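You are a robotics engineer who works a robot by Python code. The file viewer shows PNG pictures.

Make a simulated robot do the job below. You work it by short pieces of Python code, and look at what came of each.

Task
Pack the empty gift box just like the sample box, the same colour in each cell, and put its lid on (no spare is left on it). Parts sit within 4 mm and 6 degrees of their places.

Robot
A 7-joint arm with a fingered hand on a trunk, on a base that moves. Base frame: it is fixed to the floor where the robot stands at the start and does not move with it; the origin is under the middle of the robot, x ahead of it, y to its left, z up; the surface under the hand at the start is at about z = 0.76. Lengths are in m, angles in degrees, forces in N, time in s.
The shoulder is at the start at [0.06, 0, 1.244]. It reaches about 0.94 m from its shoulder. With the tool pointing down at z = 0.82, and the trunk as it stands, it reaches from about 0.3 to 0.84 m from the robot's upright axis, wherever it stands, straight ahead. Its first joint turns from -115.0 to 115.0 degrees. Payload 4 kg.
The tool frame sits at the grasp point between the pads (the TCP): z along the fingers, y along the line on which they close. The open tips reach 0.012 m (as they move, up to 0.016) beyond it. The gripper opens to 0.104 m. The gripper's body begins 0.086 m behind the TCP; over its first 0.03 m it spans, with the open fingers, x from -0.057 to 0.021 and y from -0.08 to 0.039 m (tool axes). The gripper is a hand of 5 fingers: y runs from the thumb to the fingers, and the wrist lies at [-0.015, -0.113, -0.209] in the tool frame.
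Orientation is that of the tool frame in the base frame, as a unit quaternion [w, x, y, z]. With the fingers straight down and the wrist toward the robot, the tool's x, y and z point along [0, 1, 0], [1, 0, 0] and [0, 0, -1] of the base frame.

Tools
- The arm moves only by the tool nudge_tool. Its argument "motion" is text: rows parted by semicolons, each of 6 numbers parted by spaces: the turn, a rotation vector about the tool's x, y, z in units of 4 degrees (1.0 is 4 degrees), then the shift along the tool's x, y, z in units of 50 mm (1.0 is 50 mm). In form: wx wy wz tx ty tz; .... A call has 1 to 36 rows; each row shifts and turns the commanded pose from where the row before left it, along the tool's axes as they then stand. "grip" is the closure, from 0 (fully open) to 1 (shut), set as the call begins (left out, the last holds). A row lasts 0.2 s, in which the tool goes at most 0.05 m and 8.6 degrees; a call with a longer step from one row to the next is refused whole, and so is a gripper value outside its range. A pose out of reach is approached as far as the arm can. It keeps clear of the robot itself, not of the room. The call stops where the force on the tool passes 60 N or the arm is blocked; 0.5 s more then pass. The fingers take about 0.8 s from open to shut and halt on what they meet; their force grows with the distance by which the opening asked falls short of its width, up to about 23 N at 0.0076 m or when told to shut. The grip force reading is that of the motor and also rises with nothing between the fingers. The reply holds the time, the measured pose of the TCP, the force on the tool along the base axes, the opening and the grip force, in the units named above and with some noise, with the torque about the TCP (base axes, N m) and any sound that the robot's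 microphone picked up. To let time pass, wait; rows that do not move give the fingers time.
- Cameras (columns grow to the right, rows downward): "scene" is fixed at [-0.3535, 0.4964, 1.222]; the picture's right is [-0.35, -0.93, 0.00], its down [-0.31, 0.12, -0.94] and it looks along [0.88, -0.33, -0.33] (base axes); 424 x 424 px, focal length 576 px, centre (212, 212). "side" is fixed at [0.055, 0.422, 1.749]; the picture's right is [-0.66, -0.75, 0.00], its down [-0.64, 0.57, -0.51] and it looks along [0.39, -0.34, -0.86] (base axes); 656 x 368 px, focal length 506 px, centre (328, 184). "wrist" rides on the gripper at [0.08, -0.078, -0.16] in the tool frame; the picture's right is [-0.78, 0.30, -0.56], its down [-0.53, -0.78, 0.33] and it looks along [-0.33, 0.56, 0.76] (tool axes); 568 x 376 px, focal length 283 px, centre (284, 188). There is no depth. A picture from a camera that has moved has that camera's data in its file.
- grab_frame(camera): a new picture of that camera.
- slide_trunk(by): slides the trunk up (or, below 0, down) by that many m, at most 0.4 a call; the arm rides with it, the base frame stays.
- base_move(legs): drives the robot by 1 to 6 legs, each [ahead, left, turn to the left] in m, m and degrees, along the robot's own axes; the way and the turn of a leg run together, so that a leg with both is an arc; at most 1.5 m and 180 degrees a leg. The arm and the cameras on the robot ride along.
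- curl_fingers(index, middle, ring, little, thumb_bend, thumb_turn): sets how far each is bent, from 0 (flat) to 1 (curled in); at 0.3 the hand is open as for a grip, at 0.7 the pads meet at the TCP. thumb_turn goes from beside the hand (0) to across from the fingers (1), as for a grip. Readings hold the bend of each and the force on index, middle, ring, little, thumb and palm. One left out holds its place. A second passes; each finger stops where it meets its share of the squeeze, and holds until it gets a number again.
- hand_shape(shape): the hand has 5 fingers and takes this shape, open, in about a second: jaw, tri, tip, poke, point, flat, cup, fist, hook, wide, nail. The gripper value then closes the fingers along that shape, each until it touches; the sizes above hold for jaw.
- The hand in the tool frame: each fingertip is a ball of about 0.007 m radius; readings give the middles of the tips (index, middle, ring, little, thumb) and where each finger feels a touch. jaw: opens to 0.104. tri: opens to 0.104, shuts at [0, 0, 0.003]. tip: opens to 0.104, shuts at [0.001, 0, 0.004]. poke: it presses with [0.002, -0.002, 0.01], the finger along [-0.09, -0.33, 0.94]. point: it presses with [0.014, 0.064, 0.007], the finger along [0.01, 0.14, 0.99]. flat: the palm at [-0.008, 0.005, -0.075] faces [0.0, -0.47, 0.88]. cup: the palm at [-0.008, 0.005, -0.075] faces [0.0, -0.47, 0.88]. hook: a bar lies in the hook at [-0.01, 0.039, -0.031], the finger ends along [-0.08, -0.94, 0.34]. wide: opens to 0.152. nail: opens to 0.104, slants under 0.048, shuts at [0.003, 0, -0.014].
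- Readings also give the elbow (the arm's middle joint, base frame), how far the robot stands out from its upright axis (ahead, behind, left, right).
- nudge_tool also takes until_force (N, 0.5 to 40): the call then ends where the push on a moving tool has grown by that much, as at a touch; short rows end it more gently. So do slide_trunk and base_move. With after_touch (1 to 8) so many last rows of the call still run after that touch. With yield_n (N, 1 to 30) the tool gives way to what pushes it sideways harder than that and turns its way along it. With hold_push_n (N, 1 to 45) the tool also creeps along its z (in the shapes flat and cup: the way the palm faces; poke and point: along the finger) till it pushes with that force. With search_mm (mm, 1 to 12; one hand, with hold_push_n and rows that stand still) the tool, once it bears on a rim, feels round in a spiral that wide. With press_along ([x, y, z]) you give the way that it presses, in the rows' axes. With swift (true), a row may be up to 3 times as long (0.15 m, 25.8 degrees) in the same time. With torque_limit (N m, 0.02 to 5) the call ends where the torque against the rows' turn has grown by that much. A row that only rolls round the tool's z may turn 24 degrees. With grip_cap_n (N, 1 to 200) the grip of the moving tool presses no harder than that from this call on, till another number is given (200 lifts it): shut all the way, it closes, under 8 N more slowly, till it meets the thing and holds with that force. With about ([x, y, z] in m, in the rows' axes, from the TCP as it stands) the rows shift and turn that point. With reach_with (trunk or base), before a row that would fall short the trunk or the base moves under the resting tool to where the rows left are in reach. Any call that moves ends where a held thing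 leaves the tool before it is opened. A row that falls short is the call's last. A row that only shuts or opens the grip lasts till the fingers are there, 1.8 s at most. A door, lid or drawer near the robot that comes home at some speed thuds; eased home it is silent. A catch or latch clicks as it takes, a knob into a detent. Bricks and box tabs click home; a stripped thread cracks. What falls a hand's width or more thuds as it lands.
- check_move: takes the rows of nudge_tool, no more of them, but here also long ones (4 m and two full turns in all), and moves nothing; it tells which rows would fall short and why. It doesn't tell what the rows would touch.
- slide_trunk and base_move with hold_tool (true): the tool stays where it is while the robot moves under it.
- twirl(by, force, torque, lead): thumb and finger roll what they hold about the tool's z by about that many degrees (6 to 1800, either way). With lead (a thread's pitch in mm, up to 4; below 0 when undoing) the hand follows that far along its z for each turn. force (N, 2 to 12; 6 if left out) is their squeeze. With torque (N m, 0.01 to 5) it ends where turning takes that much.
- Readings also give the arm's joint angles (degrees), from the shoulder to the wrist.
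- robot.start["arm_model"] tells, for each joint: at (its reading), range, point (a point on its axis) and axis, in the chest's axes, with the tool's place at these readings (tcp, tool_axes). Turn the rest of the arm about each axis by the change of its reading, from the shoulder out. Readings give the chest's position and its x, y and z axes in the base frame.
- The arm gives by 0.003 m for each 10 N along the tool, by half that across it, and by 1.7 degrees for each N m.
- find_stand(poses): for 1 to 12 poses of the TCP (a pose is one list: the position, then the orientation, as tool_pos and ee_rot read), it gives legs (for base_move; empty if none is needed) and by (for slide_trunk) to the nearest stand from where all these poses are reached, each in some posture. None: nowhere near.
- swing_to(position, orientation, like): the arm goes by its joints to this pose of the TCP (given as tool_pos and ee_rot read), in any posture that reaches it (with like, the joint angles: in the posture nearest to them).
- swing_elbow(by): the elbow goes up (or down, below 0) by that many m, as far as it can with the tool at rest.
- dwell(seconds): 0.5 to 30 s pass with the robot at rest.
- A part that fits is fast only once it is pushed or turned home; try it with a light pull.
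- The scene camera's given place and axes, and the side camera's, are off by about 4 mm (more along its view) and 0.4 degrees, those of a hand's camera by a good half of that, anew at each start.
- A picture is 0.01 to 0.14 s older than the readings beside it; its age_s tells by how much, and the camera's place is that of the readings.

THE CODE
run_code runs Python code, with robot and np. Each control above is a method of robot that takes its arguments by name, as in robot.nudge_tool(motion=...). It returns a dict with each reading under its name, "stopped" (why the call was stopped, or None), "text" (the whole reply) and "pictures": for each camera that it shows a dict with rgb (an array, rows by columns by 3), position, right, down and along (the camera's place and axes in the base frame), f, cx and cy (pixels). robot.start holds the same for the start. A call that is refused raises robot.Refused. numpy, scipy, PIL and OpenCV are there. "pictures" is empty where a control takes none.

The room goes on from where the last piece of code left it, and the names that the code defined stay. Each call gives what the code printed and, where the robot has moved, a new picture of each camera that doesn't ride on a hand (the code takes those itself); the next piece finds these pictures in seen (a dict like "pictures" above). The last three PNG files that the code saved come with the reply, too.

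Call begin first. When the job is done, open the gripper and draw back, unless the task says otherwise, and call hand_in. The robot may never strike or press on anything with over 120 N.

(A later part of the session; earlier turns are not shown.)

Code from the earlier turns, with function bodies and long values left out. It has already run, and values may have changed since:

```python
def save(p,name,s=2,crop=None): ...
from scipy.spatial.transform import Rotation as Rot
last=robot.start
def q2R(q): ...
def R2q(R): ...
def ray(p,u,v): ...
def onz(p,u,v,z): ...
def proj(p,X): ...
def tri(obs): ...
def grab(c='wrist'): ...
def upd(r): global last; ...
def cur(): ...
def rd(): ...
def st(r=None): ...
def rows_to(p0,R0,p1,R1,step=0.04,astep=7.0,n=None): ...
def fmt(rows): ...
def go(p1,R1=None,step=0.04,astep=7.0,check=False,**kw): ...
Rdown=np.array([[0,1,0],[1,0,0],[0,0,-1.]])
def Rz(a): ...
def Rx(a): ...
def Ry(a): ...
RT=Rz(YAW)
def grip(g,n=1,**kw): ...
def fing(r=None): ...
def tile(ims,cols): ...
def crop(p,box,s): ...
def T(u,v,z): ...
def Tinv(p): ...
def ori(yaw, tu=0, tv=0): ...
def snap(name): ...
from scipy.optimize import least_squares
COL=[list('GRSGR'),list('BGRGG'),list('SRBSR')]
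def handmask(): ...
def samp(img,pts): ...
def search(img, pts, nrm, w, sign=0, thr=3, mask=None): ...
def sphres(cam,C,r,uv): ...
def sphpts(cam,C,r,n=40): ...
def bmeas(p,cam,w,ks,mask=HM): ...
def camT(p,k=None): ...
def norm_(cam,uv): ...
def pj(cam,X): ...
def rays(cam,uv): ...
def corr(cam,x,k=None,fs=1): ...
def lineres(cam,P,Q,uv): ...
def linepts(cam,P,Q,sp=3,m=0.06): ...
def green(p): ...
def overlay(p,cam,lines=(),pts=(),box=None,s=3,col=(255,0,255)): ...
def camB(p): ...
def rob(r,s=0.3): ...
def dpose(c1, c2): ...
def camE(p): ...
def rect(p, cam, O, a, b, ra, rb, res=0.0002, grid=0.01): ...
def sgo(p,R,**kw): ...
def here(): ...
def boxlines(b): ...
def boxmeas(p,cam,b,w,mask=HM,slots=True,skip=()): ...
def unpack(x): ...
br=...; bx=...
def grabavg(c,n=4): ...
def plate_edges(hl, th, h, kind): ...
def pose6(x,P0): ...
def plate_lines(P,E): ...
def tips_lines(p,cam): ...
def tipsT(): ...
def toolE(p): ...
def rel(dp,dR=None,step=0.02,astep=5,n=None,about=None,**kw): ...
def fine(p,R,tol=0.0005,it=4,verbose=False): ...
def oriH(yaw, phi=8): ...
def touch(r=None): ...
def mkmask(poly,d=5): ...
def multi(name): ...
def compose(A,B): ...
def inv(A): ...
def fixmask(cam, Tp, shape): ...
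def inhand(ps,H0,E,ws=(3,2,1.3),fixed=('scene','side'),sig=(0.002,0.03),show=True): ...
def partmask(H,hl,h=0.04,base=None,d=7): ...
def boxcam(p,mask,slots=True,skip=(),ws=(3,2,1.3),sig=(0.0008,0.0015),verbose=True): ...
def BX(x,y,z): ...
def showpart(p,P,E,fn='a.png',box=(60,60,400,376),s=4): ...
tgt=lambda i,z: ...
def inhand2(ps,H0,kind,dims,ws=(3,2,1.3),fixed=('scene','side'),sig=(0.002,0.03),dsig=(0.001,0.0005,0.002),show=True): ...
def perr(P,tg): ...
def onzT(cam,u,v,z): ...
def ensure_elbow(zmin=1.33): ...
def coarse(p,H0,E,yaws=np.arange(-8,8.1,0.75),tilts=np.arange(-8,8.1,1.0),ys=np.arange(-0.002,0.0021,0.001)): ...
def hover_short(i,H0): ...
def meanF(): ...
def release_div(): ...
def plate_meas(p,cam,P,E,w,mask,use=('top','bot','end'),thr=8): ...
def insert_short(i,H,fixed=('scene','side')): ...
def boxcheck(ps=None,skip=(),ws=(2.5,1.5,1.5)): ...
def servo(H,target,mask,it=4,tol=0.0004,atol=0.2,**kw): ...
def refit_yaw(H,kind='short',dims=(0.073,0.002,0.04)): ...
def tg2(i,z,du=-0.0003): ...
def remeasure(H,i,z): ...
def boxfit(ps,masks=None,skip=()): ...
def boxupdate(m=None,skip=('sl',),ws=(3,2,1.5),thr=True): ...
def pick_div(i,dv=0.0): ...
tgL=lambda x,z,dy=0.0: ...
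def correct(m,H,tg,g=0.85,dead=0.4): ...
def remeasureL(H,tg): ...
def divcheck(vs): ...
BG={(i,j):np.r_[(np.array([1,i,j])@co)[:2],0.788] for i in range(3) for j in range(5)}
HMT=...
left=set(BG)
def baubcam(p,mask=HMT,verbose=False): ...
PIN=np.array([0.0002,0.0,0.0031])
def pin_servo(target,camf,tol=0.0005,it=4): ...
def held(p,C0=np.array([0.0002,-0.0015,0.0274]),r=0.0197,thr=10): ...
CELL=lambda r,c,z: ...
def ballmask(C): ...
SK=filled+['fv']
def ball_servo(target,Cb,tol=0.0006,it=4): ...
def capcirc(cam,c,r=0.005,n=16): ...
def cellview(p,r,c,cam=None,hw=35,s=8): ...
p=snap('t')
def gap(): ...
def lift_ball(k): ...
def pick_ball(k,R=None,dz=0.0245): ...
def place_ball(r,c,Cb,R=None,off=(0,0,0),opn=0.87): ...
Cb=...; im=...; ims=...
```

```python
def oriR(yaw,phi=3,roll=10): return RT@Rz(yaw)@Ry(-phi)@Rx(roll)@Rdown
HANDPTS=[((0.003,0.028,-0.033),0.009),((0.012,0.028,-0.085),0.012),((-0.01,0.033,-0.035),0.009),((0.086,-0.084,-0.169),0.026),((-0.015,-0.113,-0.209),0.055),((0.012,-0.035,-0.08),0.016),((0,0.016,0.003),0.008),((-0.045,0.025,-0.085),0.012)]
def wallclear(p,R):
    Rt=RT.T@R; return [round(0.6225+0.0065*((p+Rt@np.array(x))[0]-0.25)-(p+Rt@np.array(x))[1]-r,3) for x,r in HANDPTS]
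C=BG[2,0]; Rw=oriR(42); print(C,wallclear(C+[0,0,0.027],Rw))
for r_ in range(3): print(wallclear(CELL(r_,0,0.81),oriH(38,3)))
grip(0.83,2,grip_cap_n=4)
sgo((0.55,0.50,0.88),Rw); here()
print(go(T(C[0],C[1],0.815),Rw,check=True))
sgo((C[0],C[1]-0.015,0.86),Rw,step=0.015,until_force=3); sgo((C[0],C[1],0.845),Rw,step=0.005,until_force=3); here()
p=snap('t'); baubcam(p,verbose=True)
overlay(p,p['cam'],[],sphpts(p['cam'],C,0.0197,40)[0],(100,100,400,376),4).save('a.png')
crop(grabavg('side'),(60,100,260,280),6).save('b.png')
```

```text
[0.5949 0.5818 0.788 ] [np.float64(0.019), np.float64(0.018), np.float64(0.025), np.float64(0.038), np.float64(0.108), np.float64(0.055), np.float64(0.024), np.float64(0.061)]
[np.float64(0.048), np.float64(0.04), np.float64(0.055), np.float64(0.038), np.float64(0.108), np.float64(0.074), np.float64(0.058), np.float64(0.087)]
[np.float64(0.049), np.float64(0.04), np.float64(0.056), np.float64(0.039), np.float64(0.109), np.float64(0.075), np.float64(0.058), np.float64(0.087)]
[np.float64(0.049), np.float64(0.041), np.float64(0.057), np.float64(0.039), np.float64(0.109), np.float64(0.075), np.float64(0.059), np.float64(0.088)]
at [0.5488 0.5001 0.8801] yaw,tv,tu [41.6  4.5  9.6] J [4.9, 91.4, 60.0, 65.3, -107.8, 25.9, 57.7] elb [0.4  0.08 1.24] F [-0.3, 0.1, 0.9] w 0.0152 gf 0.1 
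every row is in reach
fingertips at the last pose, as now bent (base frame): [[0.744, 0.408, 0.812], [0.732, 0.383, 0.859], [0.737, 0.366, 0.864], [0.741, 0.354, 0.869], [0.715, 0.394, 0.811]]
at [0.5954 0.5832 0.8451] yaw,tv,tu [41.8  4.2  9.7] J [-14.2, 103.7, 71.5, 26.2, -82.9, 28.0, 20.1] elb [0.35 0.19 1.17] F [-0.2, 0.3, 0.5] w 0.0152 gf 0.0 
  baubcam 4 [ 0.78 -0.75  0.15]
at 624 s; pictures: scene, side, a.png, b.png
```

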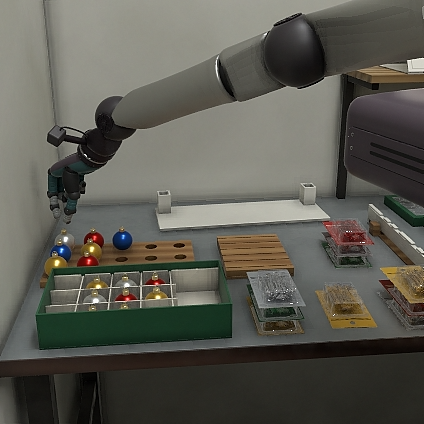

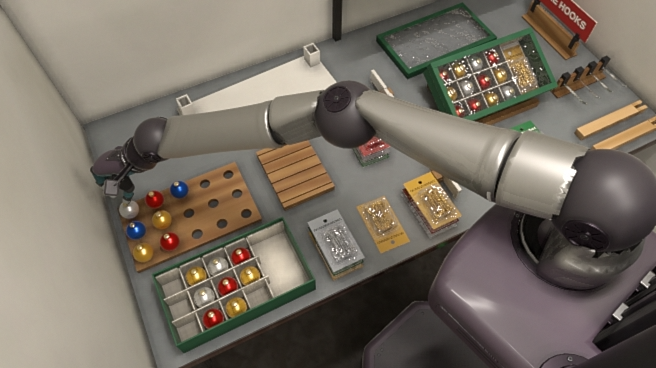

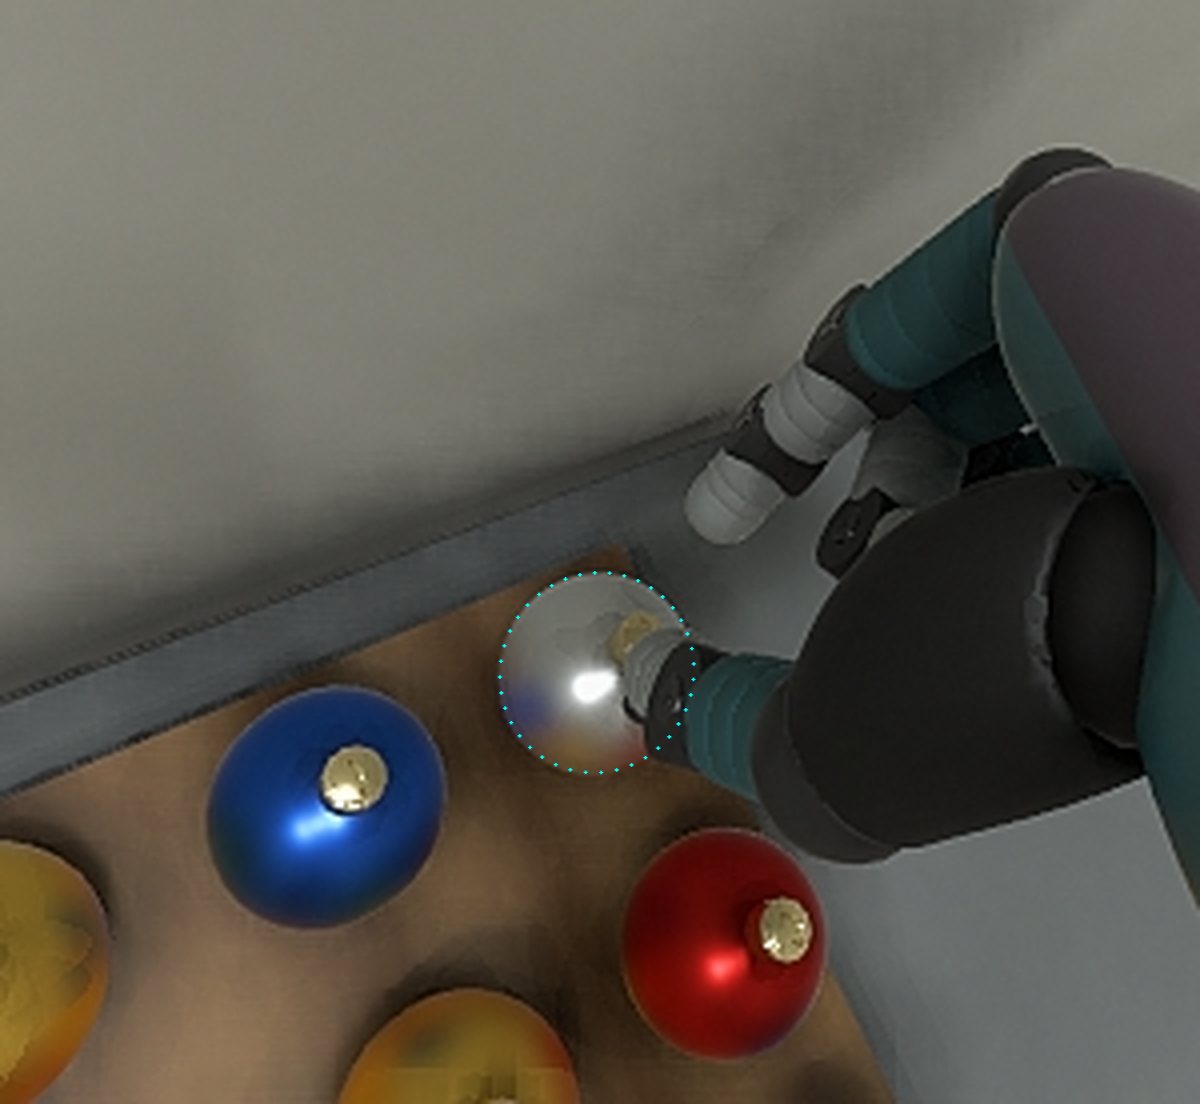

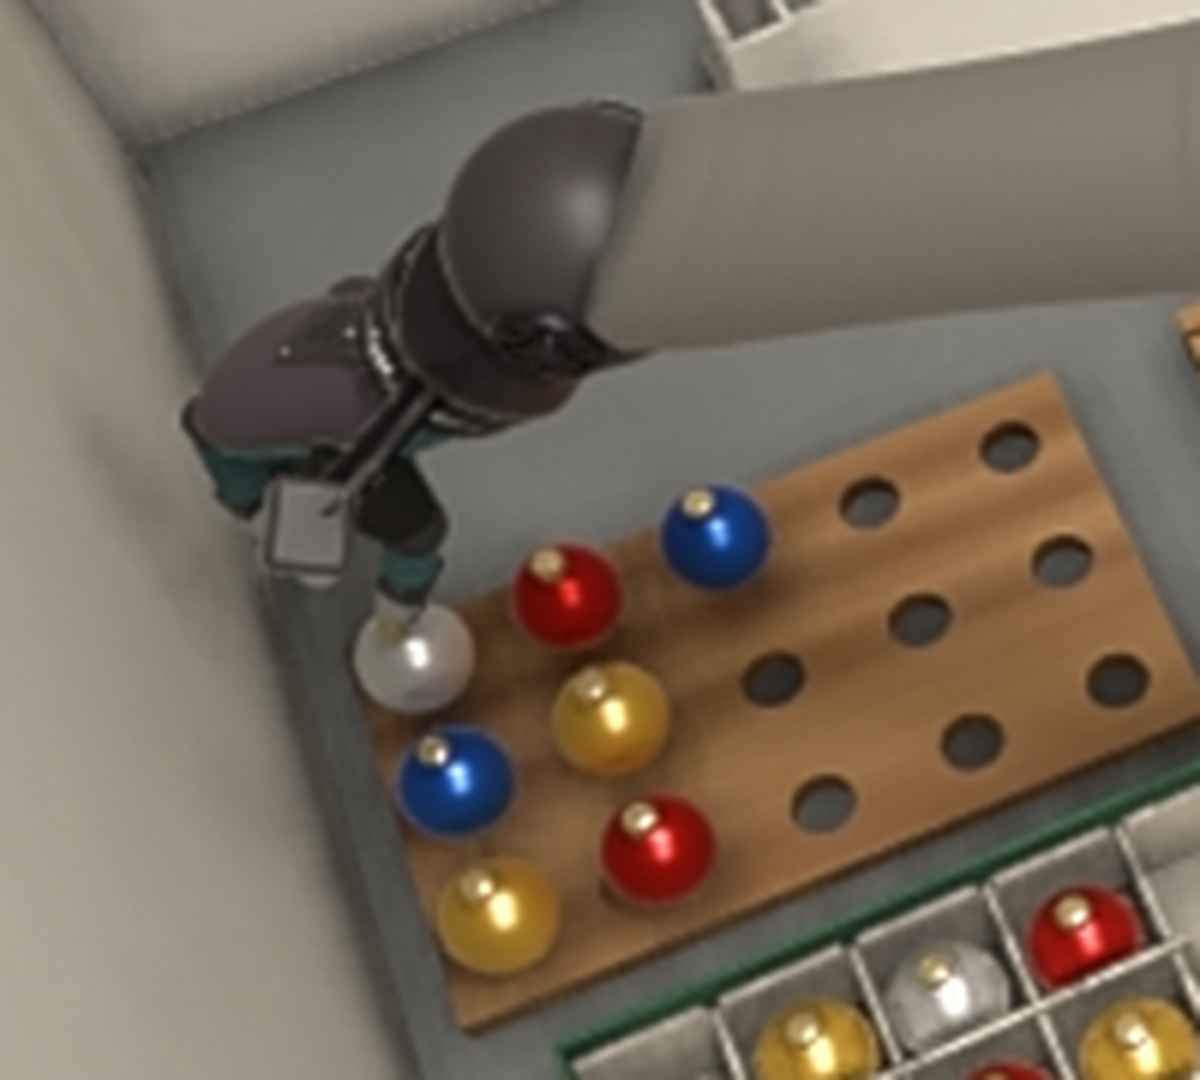

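```python
def C0now():
    p0,R0=cur(); return np.array([0.0002,-0.001,0.0031])+R0.T@np.array([0,0,-0.0242])
def lift_ball(k,away=0):
    rel([0,0,0.010],step=0.002); rel([0,-away,0.05],step=0.01)
    p=snap('t'); Cb,n_,r_=held(p,C0now(),thr=6); print('held',(Cb*1000).round(1),n_,round(r_,2),'gap %.4f'%gap(),touch())
    if gap()<0.017: raise Exception('lost')
    left.discard(k)
    return Cb,crop(p,(210,190,350,310),3.5)
def pick_ball(k,R=None,dz=0.0245,hover=True,away=0):
    C=BG[k]; R=oriH(70,3) if R is None else R
    off=RT.T@R@PIN
    grip(0.83,2,grip_cap_n=4)
    if hover: sgo(np.array([C[0],C[1],0.875]),R)
    sgo(C+[0,0,0.036]-off,R,step=0.015)
    p,e=pin_servo(C+[0,0,0.034],baubcam)
    r=rel([0,0,-0.034+dz+e[2]],step=0.002,until_force=1.5)
    p=snap('t'); baubcam(p); Tp=toolE(p); d=Tp[0]+Tp[1]@PIN-C; print('pin rel',(d*1000).round(1))
    for _ in range(2):
      if np.abs(d[:2]).max()>0.0013 or abs(d[2]-dz)>0.0007:
        rel((np.array([0,0,dz])-d)*[0.7,0.7,0.8],step=0.002)
        p=snap('t'); baubcam(p); Tp=toolE(p); d=Tp[0]+Tp[1]@PIN-C; print('pin rel',(d*1000).round(1))
    grip(1.0,7,grip_cap_n=4); print('gap %.4f'%gap(),last['finger forces'],touch())
    if not (0.018<gap()<0.027): fing(); raise Exception('bad pinch')
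    return lift_ball(k,away)
def place_ball(r,c,Cb,R=None,off=(0,0,0),opn=0.87,zrel=0.7850):
    R=oriH(91,3) if R is None else R; off=np.array(off,float)
    o=RT.T@R@Cb
    sgo(CELL(r,c,0.848)-o+off,R,step=0.025)
    p=snap('t'); C2,n_,r_=held(p,Cb,thr=6); print('held',(C2*1000).round(1),n_,round(r_,2),'gap %.4f'%gap())
    if gap()<0.017: raise Exception('lost')
    if np.linalg.norm(C2-Cb)>0.002: raise Exception('ball moved in hand')
    Cb=(Cb+C2)/2
    p,e=ball_servo(CELL(r,c,0.83)+off,Cb)
    q=rel([0,0,0.791-(0.83-e[2])],step=0.005,until_force=1.8)
    p=snap('t'); boxcam(p,ballmask(Cb),skip=SK,verbose=False); Tp=toolE(p); B=Tp[0]+Tp[1]@Cb; d=CELL(r,c,zrel)+off-B; print('to go',(d*1000).round(1),touch())
    if d[2]<-0.009: raise Exception('stopped high')
    dxy=d[:2]*0.7 if np.abs(d[:2]).max()>0.0009 else np.zeros(2)
    if dxy.any(): rel([dxy[0],dxy[1],-0.002],step=0.002); d[2]+=0.002
    q=rel([0,0,d[2]],step=0.001,until_force=1.2)
    p=snap('t'); boxcam(p,ballmask(Cb),skip=SK,verbose=False); Tp=toolE(p); B=Tp[0]+Tp[1]@Cb; print('ball rel cell',((B-CELL(r,c,0.7835))*1000).round(1),meanF(),touch())
    if B[2]>0.7870: raise Exception('not down')
    grip(opn,5); print('opened',touch()); rel([0,0,0.015],step=0.004); rel([0,0,0.05],step=0.025)
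    p=snap('t'); boxcam(p,HMT,skip=SK,verbose=False)
    return cellview(p,r,c,hw=30,s=7)
Cb,im=pick_ball((2,0),Rw,hover=False,away=0.015); here()
sgo((0.50,0.48,0.885),Rw,step=0.025); ensure_elbow(1.30); here()
ims=[im,place_ball(2,3,Cb,oriR(75))]; here()
tile(ims,2).save('a.png')
```

```text
pin err [ 0.47 -0.22 -0.27]
pin rel [ 0.3  0.7 23.4]
pin rel [-0.2  0.3 24.6]
gap 0.0210 [5.5, 0.1, 0.0, 0.1, 4.6, 0.0] ['touch: [[0.0001, 0.005, 0.0071], -, -, -, [0.0001, -0.007, 0.0034]]']
held [-2.4 -3.  27. ] 38 0.1 gap 0.0211 ['touch: [[0.0013, 0.0033, 0.0043], -, -, -, [0.0003, -0.0073, 0.005]]']
at [0.5954 0.5658 0.8772] yaw,tv,tu [41.8  4.2  9.3] J [-8.5, 99.3, 69.3, 36.7, -88.1, 29.6, 28.1] elb [0.37 0.16 1.19] F [0.5, -0.6, -0.2] w 0.0025 gf 4.0 
at [0.4997 0.4798 0.8837] yaw,tv,tu [42.1  4.9  9.4] J [-1.4, 74.6, 38.3, 80.1, -121.3, 15.2, 95.5] elb [0.38 0.11 1.33] F [-0.1, 0.0, -0.7] w 0.0025 gf 3.9 
held [-2.2 -3.1 27. ] 34 0.2 gap 0.0211
ball err [-0.24 -0.57 -0.09]
to go [ 0.4 -1.  -5.6] ['touch: [[0.001, 0.0034, 0.0055], -, -, -, [-0.0002, -0.007, 0.0046]]']
ball rel cell [ 0.3 -0.1  1.9] [-0.01, -0.07, -0.4] ['touch: [[0.0021, 0.004, 0.0055], -, -, -, [-0.0003, -0.0076, 0.004]]']
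opened []
at [0.2953 0.4018 0.8777] yaw,tv,tu [75.   8.7  5.2] J [19.9, 87.6, 55.8, 110.7, -139.4, 23.2, 68.0] elb [ 0.41 -0.01  1.27] F [-0.1, 0.4, 0.2] w 0.0109 gf 0.1
at 657 s; pictures: scene, side, a.png
```

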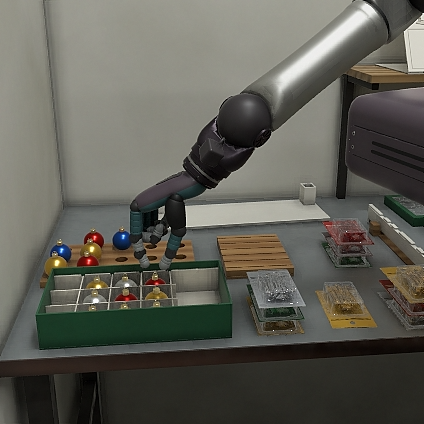

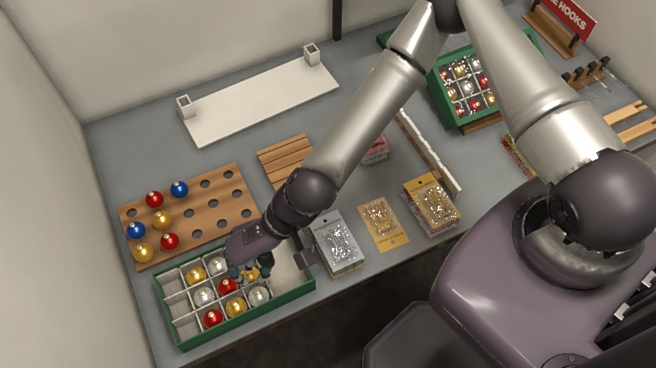

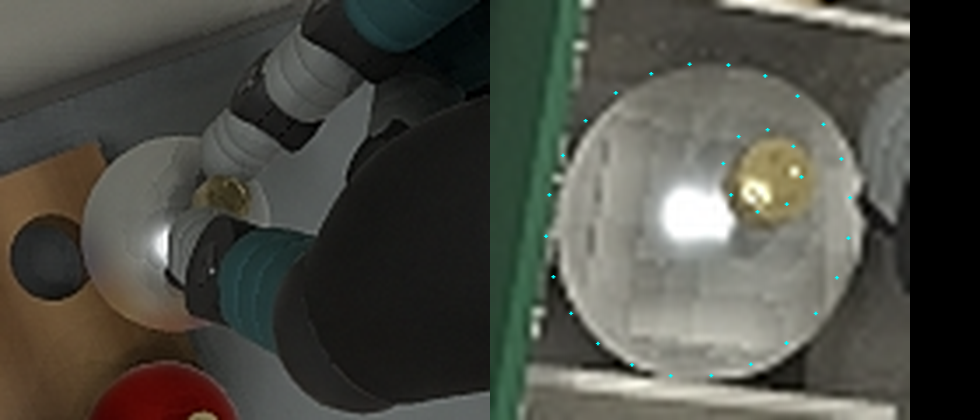

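```python
Cb,im=pick_ball((1,1)); here()
ims=[im,place_ball(1,0,Cb,oriH(37,3),off=(0,-0.0005,0),opn=0.88)]; here()
tile(ims,2).save('a.png'); boxupdate()
```

```text
pin err [-0.25  0.3  -0.4 ]
pin rel [-0.1  0.  24.6]
gap 0.0210 [4.2, 0.0, 0.0, 0.0, 4.0, 0.0] ['touch: [[0.0002, 0.0047, 0.0054], -, -, -, [-0.0002, -0.0057, 0.0047]]']
held [ 0.9 -1.5 27.2] 39 0.15 gap 0.0210 ['touch: [[-0.0005, 0.0049, 0.005], -, -, -, [0.0008, -0.0057, 0.0042]]']
at [0.5388 0.5244 0.8767] yaw,tv,tu [70.  -1.   2.8] J [-25.3, 77.6, -0.9, 56.9, -114.0, -20.9, 92.9] elb [0.31 0.24 1.33] F [0.2, 0.4, -0.4] w 0.0031 gf 2.9 
held [ 1.3 -1.8 27.2] 34 0.15 gap 0.0217
ball err [-0.41  0.08  0.89]
to go [ 0.9 -0.1 -6. ] ['touch: [[0.0003, 0.0056, 0.0047], -, -, -, [-0.0001, -0.0063, 0.0038]]']
ball rel cell [-0.1 -0.8  1.4] [-0.02, -0.33, -0.3] ['touch: [[-0.0001, 0.0048, 0.0049], -, -, -, [0.0, -0.0067, 0.0037]]']
opened []
at [0.338  0.5451 0.8763] yaw,tv,tu [36.8 -2.7  1.9] J [-22.0, 75.9, 42.1, 87.5, -124.2, 47.2, 113.7] elb [0.33 0.22 1.33] F [-0.1, 0.1, -0.4] w 0.0116 gf 0.1 
box [0.3389 0.4326 1.0119] shift mm/deg [-1.31 -0.39 -0.02] res 0.29
box pose updated [-0.0012  0.0001  0.2185]
at 685 s; pictures: scene, side, a.png
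```

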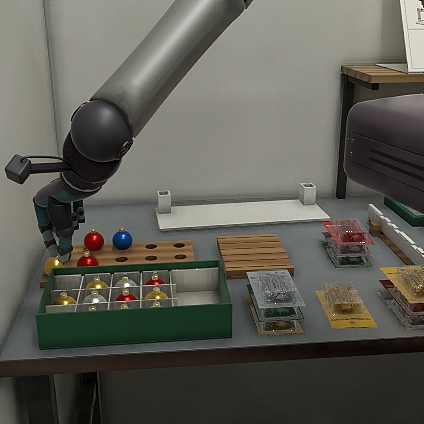

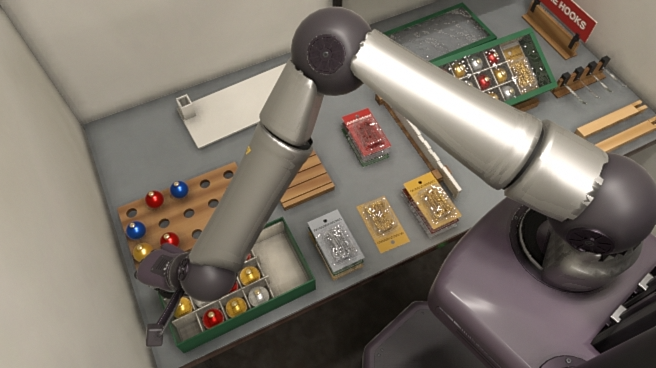

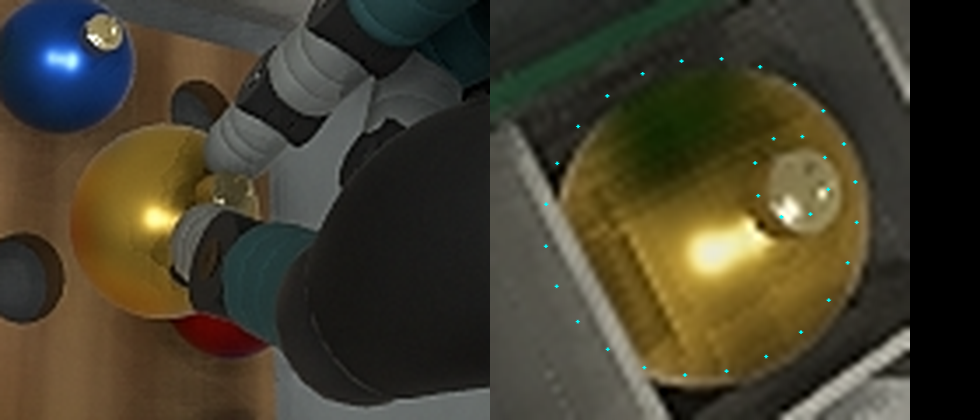

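```python
sgo((0.40,0.48,0.885),oriH(60,3)); v1=snap('v1'); sgo((0.42,0.44,0.885),oriH(90,3)); v2=snap('v2')
bx[:3]=boxfit([v1,v2],[HMT,HMT],skip=SK)
Cb,im=pick_ball((0,1)); here()
ims=[im,place_ball(2,0,Cb,oriH(41,3),off=(0.0004,-0.0002,0),opn=0.885)]; here()
tile(ims,2).save('a.png')
```

```text
boxfit [0.3398 0.4326 1.0643] shift [ 0.86 -0.49 -0.19]
pin err [-0.19  0.23  0.05]
pin rel [-0.2 -0.2 24.9]
gap 0.0203 [5.2, 0.0, 0.1, 0.0, 4.3, 0.0] ['touch: [[0.0007, 0.0053, 0.0065], -, -, -, [-0.0008, -0.0061, 0.0041]]']
held [ 0.3 -2.  27.2] 38 0.23 gap 0.0203 ['touch: [[-0.0005, 0.0043, 0.0042], -, -, -, [-0.0005, -0.0061, 0.0039]]']
at [0.483  0.524  0.8762] yaw,tv,tu [70.  -1.   2.8] J [-17.2, 73.2, 19.1, 70.0, -132.6, -6.3, 97.1] elb [0.34 0.2  1.35] F [-0.4, -0.4, -0.7] w 0.0023 gf 3.0 
held [ 0.3 -2.3 27.3] 37 0.32 gap 0.0203
ball err [-0.44 -0.56  1.06]
to go [ 0.4 -0.7 -7. ] ['touch: [[-0.0002, 0.0039, 0.0053], -, -, -, [-0.0002, -0.0061, 0.0033]]']
ball rel cell [0.8 0.9 1.8] [0.03, -0.38, -0.04] ['touch: [[-0.0005, 0.0046, 0.0057], -, -, -, [-0.0011, -0.0053, 0.0035]]']
opened []
at [0.2909 0.5464 0.8764] yaw,tv,tu [41.1 -2.2  2.3] J [-23.4, 75.8, 44.0, 91.9, -127.4, 49.5, 115.9] elb [0.32 0.23 1.33] F [0.2, 0.8, 0.6] w 0.014 gf 0.0
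at 716 s; pictures: scene, side, a.png
```

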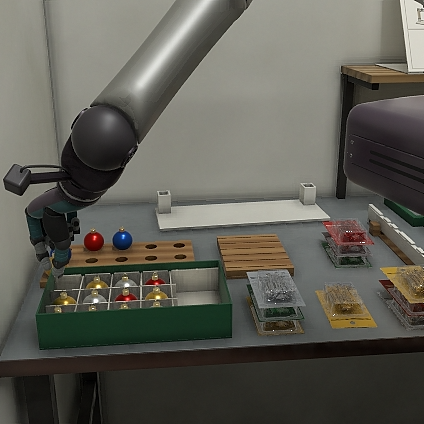

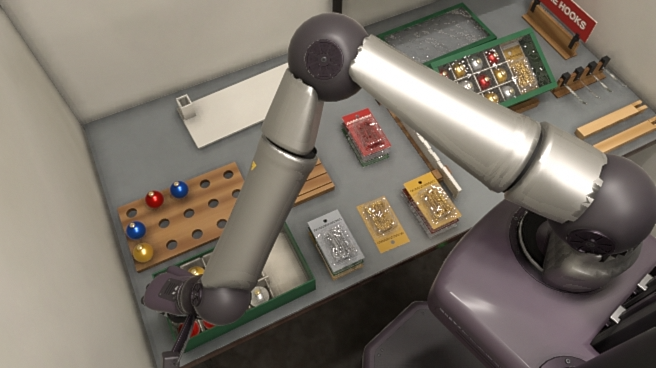

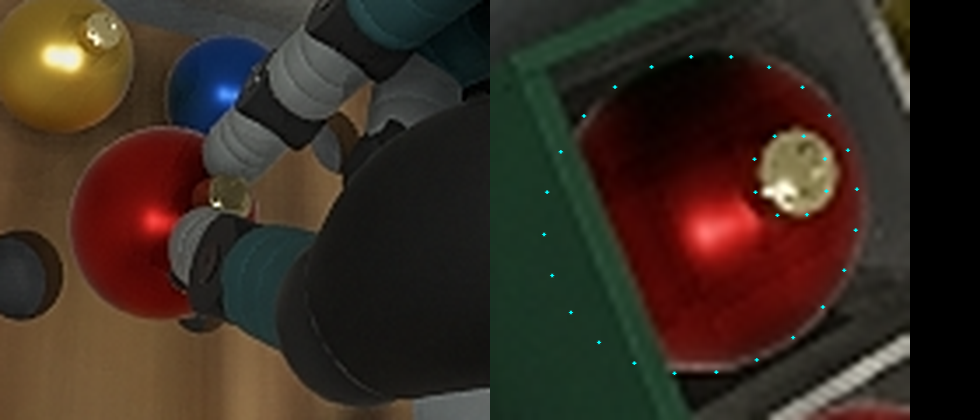

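```python
sgo((0.40,0.50,0.885),oriH(55,3))
Cb,im=pick_ball((2,1),oriH(55,3)); here()
sgo((0.48,0.50,0.885),oriH(45,3),step=0.025); ensure_elbow(1.31)
ims=[im,place_ball(0,0,Cb,oriH(39,3),off=(-0.0006,-0.0004,0),opn=0.885)]; here()
tile(ims,2).save('a.png')
sgo((0.42,0.47,0.885),oriH(60,3)); v4=snap('v4'); sgo((0.41,0.44,0.885),oriH(90,3)); v1=snap('v1')
sgo((0.45,0.52,0.875),oriH(90,3)); v2=snap('v2')
save(v1,'b.png',3.5,(0,0,380,376))
```

```text
pin err [-0.07  0.2  -0.24]
pin rel [ 0.3 -0.4 25. ]
gap 0.0210 [4.1, 0.0, 0.1, 0.0, 4.0, 0.1] ['touch: [[0.0013, 0.0047, 0.0041], -, -, -, [0.0001, -0.0056, 0.0032]]']
held [ 1.  -1.9 27.4] 40 0.27 gap 0.0210 ['touch: [[0.0008, 0.0051, 0.004], -, -, -, [0.0005, -0.0048, 0.0028]]']
at [0.5953 0.5238 0.8758] yaw,tv,tu [55.3 -2.1  2.2] J [-30.9, 81.1, -16.2, 48.3, -113.9, -21.0, 117.1] elb [0.3  0.27 1.29] F [0.0, 0.8, 0.0] w 0.0061 gf 4.2 
held [ 2.3 -2.9 27. ] 38 0.35 gap 0.0209
ball err [-0.39 -0.18  0.85]
to go [-1.4 -0.6 -6. ] ['touch: [[0.0009, 0.0059, 0.0036], -, -, -, [0.0003, -0.0054, 0.0028]]']
ball rel cell [-0.2 -0.4  1.5] [0.33, -0.07, -0.33] ['touch: [[0.0007, 0.0057, 0.0044], -, -, -, [0.0006, -0.0043, 0.0026]]']
opened []
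at [0.3876 0.5462 0.8766] yaw,tv,tu [39.6 -1.9  1.9] J [-24.0, 72.5, 31.8, 82.6, -119.6, 34.1, 111.5] elb [0.31 0.23 1.35] F [0.5, -0.8, -0.2] w 0.0109 gf 0.2
at 752 s; pictures: scene, side, a.png, b.png
```

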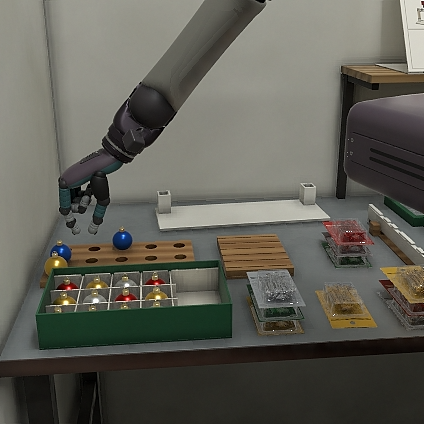

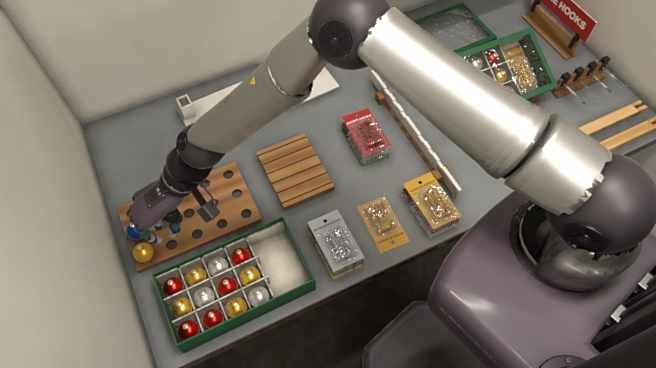

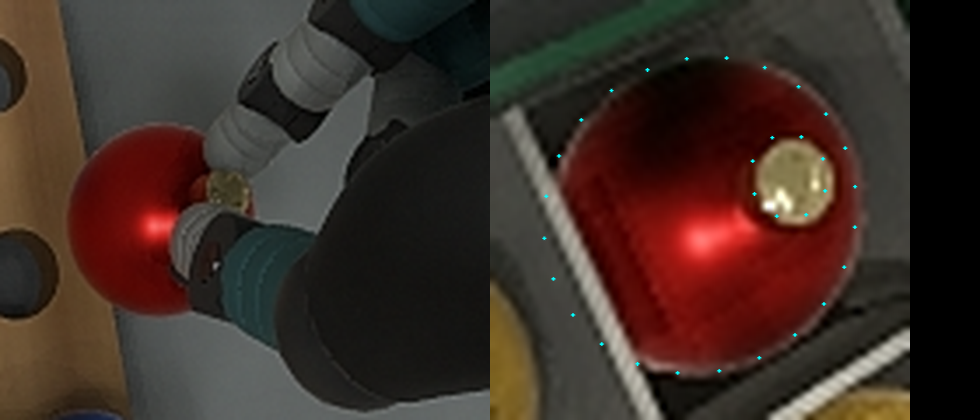

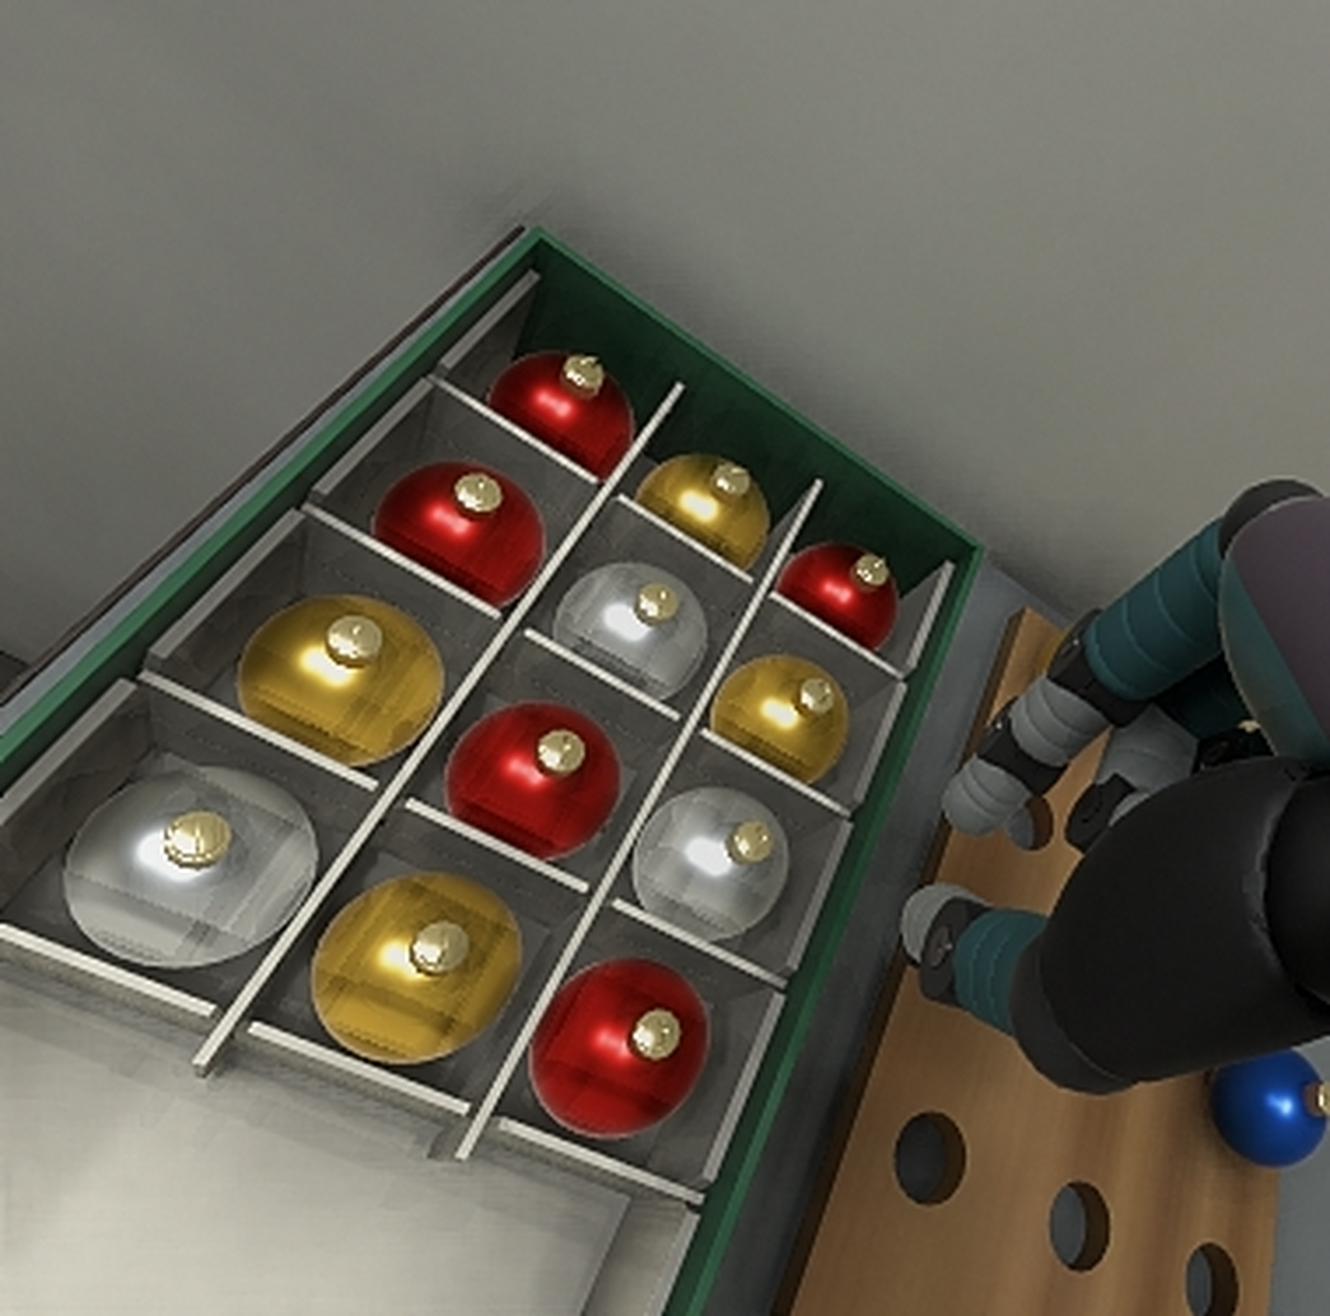

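```python
sgo((0.38,0.50,0.875),oriH(45,3)); v5=snap('v5'); sgo((0.38,0.42,0.87),oriH(0,0)); v6=snap('v6')
vs=[v1,v2,v4,v5,v6]
bx[:3]=boxfit(vs,[HMT]*5,skip=SK)
for p in vs: boxcam(p,HMT,skip=SK,verbose=False)
def ballfit(vs,r,c):
    C0=CELL(r,c,0.7833); Rb=Rz(bx[2]); x=np.zeros(5)
    def geo(x):
        C=C0+x[:3]; ax=np.array([x[3],x[4],1.]); ax/=np.linalg.norm(ax); return C,ax,C+0.0257*ax
    for w in (3,2,1.3):
        C,ax,K=geo(x); Ms=[]
        for p in vs:
            cam=p['cam']; green(p)
            if (C-cam[0])@cam[1][:,2]<0.1: continue
            pts,nr=sphpts(cam,C,br,50); o,ok=search(p['col'],pts,nr,w,0,8,HMT)
            # visible through the cell mouth?
            d=rays(cam,pts); q=(cam[0]+d*((0.805-cam[0][2])/d[:,2:])-C0)@Rb; ok&=(np.abs(q[:,:2]).max(1)<0.0195)
            q=(cam[0]+d*((0.8175-cam[0][2])/d[:,2:])-BX(0,0,0))@Rb; ok&=(np.abs(q[:,0])<0.071)&(np.abs(q[:,1])<0.134)
            ok&=np.linalg.norm(pts-pj(cam,K),axis=1)>0.0085*cam[2]/np.linalg.norm(K-cam[0])
            cp=capcirc(cam,K,0.005,24); cn=cp-pj(cam,K); cn/=np.linalg.norm(cn,axis=1,keepdims=True); o2,ok2=search(p['col'],cp,cn,w,0,8,HMT)
            Ms.append((cam,o[ok],o2[ok2]))
        def f(x):
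            C,ax,K=geo(x); out=[x[2:3]/0.0005,x[:2]/0.005,x[3:]/0.3]
            for cam,o,o2 in Ms:
                out.append(rob(sphres(cam,C,br,o))/0.5)
                if len(o2)>8:
                    d=rays(cam,o2); q=cam[0]+d*((K[2]-cam[0][2])/d[:,2:]); out.append(rob((np.linalg.norm(q[:,:2]-K[:2],axis=1)-0.005)*cam[2]/np.linalg.norm(K-cam[0]))/0.5)
            return np.concatenate(out)
        x=least_squares(f,x,x_scale='jac').x
    return x
def allballs(vs):
    out={}
    for r in range(3):
        for c in range(4):
            x=ballfit(vs,r,c); out[r,c]=x; print(r,c,'off mm',(x[:3]*1000).round(1),'lean deg',np.degrees(x[3:]).round(1),'%.1f'%np.degrees(np.linalg.norm(x[3:])))
    return out
BF=allballs(vs)
def ballsview(p,BF,box=(0,30,330,376),s=4):
    pts=[]
    for (r,c),x in BF.items():
        C=CELL(r,c,0.7833)+x[:3]; K=C+0.0257*np.r_[x[3:],1]
        if (C-p['cam'][0])@p['cam'][1][:,2]>0.08: pts+=[sphpts(p['cam'],C,br,20)[0],capcirc(p['cam'],K,n=8)]
    return overlay(p,p['cam'],[],np.concatenate(pts),box,s)
ballsview(v1,BF).save('a.png')
```

```text
boxfit [0.3395 0.4328 1.0511] shift [-0.34  0.2  -0.01]
0 0 off mm [ 0.7  0.2 -0.6] lean deg [ 0.4 -1.7] 1.7
0 1 off mm [ 1.7  0.4 -0.2] lean deg [-0.8 -2.6] 2.8
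0 2 off mm [1.1 1.7 0.1] lean deg [ 1.5 -0.5] 1.6
0 3 off mm [-0.1  0.5 -0.9] lean deg [1.3 0.3] 1.3
1 0 off mm [ 0.7 -1.3  0.1] lean deg [-0.3 -1.7] 1.7
1 1 off mm [1.  0.6 0.2] lean deg [-0.1 -4.5] 4.5
1 2 off mm [ 0.1 -0.5 -1. ] lean deg [ 1.1 -0.8] 1.4
1 3 off mm [ 0.6 -0.4 -0.3] lean deg [ 0.5 -0.9] 1.0
2 0 off mm [ 1.4  0.5 -0.2] lean deg [-0.  -0.3] 0.3
2 1 off mm [ 0.7 -0.8 -0.4] lean deg [ 0.4 -1.6] 1.7
2 2 off mm [ 1.4 -0.  -0.3] lean deg [-1.6 -0.3] 1.6
2 3 off mm [ 1.5 -0.   0.5] lean deg [-1.8 -1.6] 2.4
at 757 s; pictures: scene, side, a.png
```

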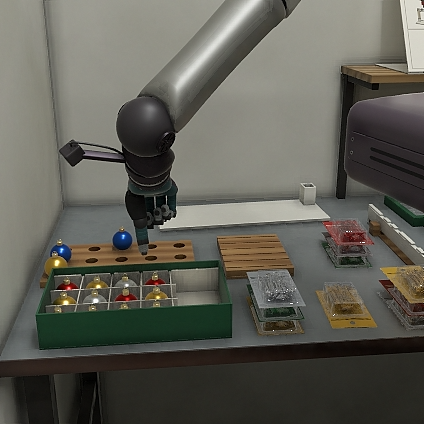

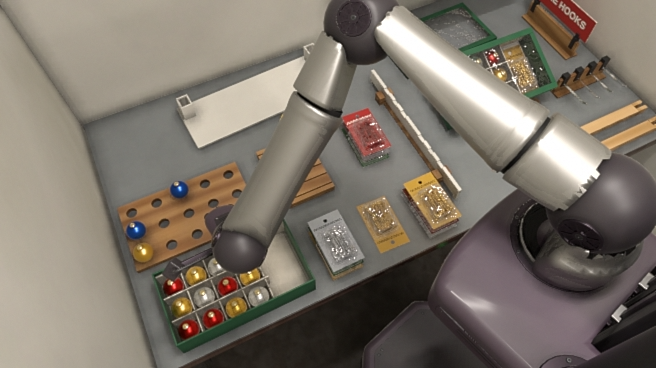

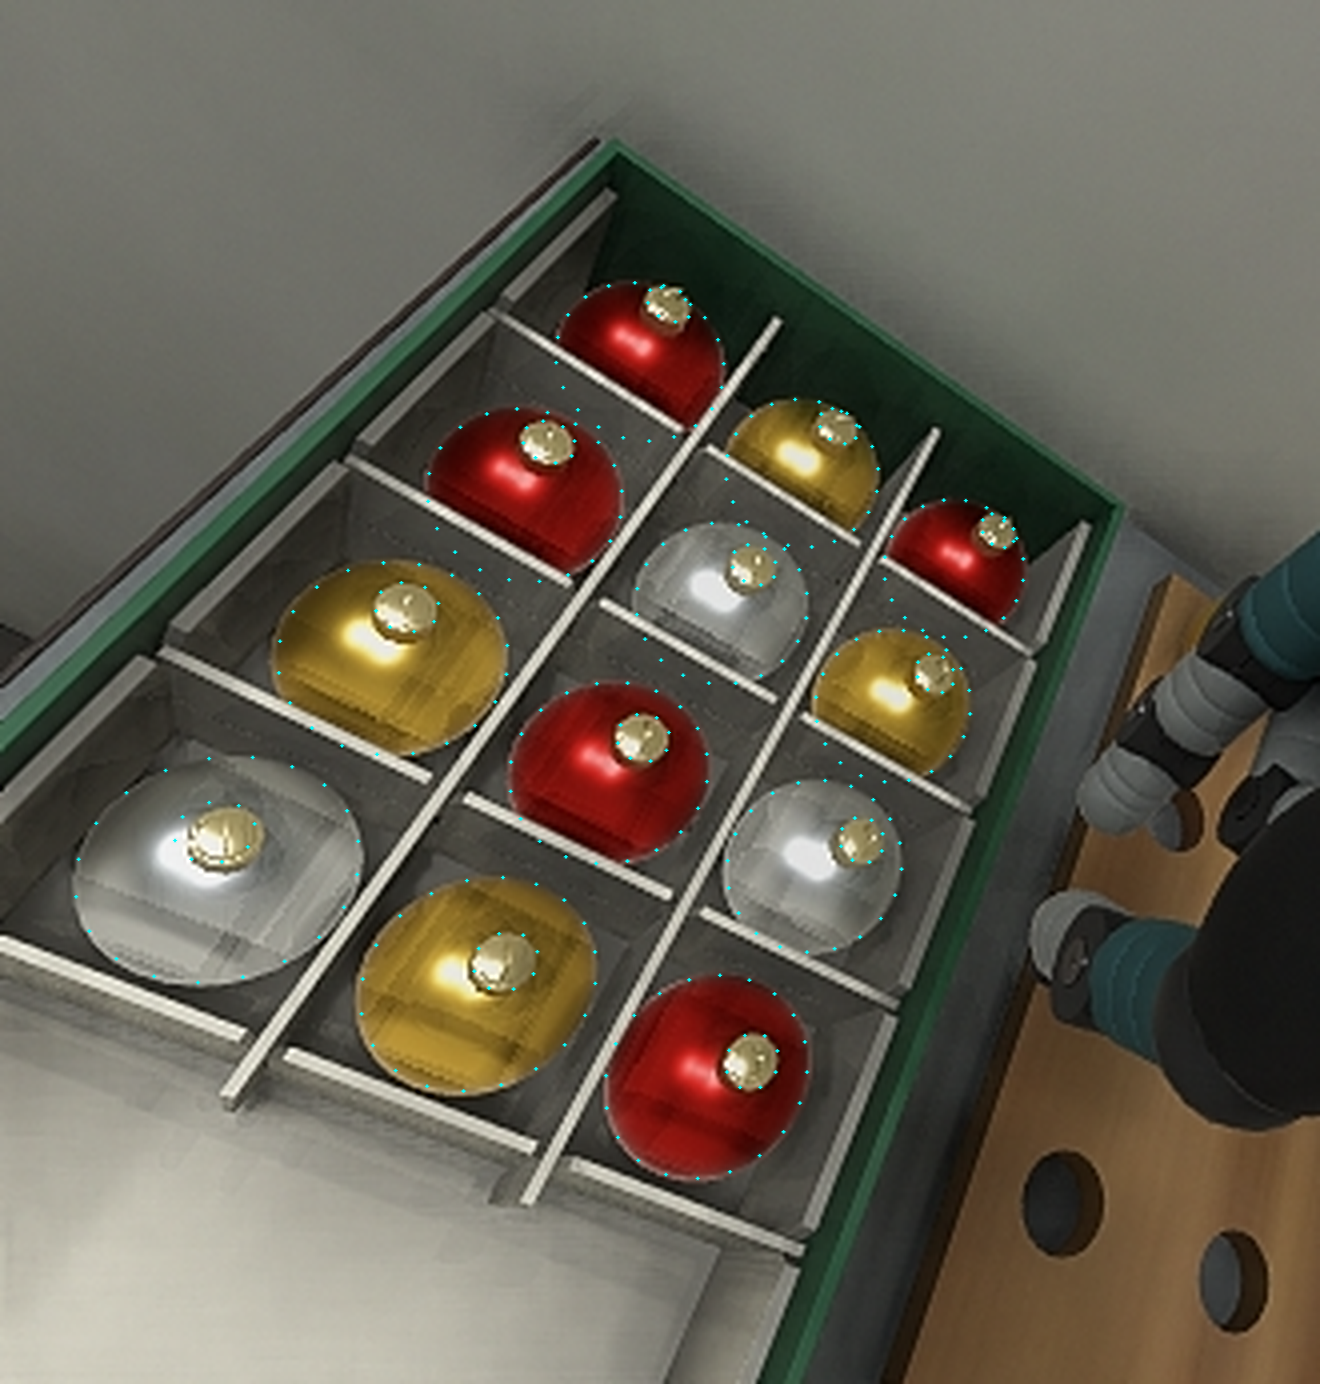

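```python
def bcam(p): return boxcam(p,HMT,skip=SK,verbose=False)
def fix_ball(r,c,x,yaw=91):
    C=CELL(r,c,0.7833)+np.r_[x[:2],0]; ax=np.r_[x[3:],1]; ax/=np.linalg.norm(ax)
    Rl=Rot.from_rotvec(np.cross([0,0,1],ax)).as_matrix(); R=RT@Rl@RT.T@oriH(yaw,3)
    K=C+0.0243*ax; off=RT.T@R@PIN
    grip(0.85,2,grip_cap_n=4)
    sgo((K[0],K[1],0.87),R); sgo(K+[0,0,0.012]-off,R,step=0.015)
    p,e=pin_servo(K+[0,0,0.010],bcam)
    rel([0,0,-0.010+e[2]],step=0.002,until_force=1.5)
    p=snap('t'); bcam(p); Tp=toolE(p); d=Tp[0]+Tp[1]@PIN-K; print('pin rel',(d*1000).round(1),touch())
    if np.abs(d[:2]).max()>0.0012 or abs(d[2])>0.0007:
        rel(-d*0.75,step=0.002); p=snap('t'); bcam(p); Tp=toolE(p); d=Tp[0]+Tp[1]@PIN-K; print('pin rel',(d*1000).round(1))
    grip(1.0,7,grip_cap_n=4); print('gap %.4f'%gap(),last['finger forces'],touch())
    if not (0.018<gap()<0.027): raise Exception('bad pinch')
    rel([0,0,0.010],step=0.002); rel([0,0,0.05],step=0.01)
    p=snap('t'); Cb,n_,r_=held(p,C0now(),thr=6); print('held',(Cb*1000).round(1),n_,round(r_,2))
    return Cb,crop(p,(210,190,350,310),3.5)
sgo((0.36,0.46,0.885),oriH(50,3))
Cb,im=fix_ball(1,1,BF[1,1])
ims=[im,place_ball(1,1,Cb,off=(-0.0004,0,0))]
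sgo((0.42,0.47,0.885),oriH(60,3)); v4=snap('v4'); sgo((0.41,0.44,0.885),oriH(90,3)); v1=snap('v1')
sgo((0.45,0.52,0.875),oriH(90,3)); v2=snap('v2'); sgo((0.38,0.50,0.875),oriH(45,3)); v5=snap('v5')
vs=[v1,v2,v4,v5]
for p in vs: bcam(p)
BF=allballs(vs); tile(ims,2).save('a.png')
```

```text
pin err [-0.17  0.36  0.24]
STOPPED stopped in row 5: the force on the tool changed by as much as was asked; the commanded pose now lies on the row's line, as far along as the tool got
pin rel [-0.2  1.2  1.2] ['touch: [-, -, -, -, [0.0039, -0.0237, 0.0061]]']
pin rel [0.2 0.7 0.4]
gap 0.0192 [6.4, 0.0, 0.0, 0.0, 6.1, 0.0] ['touch: [[-0.0004, 0.0033, 0.0065], -, -, -, [0.0, -0.0067, 0.0051]]']
held [ 0.7 -5.  26.8] 41 0.09
held [ 0.7 -5.1 26.8] 40 0.1 gap 0.0188
ball err [-0.52  0.05 -0.18]
to go [ 0.2  1.2 -6.7] ['touch: [[-0.0006, 0.0032, 0.0058], -, -, -, [-0.0008, -0.0082, 0.0043]]']
ball rel cell [-0.2 -0.2  2.1] [-0.23, -0.14, 1.07] ['touch: [[-0.0007, 0.0026, 0.0056], -, -, -, [-0.0007, -0.0069, 0.0046]]']
opened []
0 0 off mm [-3.2  2.1 -0.2] lean deg [ 8.5 -4.7] 9.7
0 1 off mm [2.2 2.7 0.6] lean deg [-4.4 -8.3] 9.3
0 2 off mm [ 2.   1.4 -0.4] lean deg [-3.3 -3.5] 4.9
0 3 off mm [ 1.   2.5 -0.4] lean deg [-1.3 -9.1] 9.2
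1 0 off mm [0.  1.6 1.3] lean deg [ 0.7 -2.8] 2.9
1 1 off mm [2.3 2.  0.5] lean deg [-4.6 -3.9] 6.0
1 2 off mm [ 1.2  2.9 -0.4] lean deg [-4.5 -7.5] 8.7
1 3 off mm [ 0.2  0.5 -0. ] lean deg [-1.6 -2.7] 3.2
2 0 off mm [0.3 2.6 0.4] lean deg [-0.3 -7.8] 7.8
2 1 off mm [ 1.9  2.4 -0.6] lean deg [-2.6 -6.8] 7.3
2 2 off mm [-0.2  0.  -0.4] lean deg [ 2.  -1.3] 2.4
2 3 off mm [1.  1.  0.1] lean deg [ 0.8 -6. ] 6.0
at 795 s; pictures: scene, side, a.png
```

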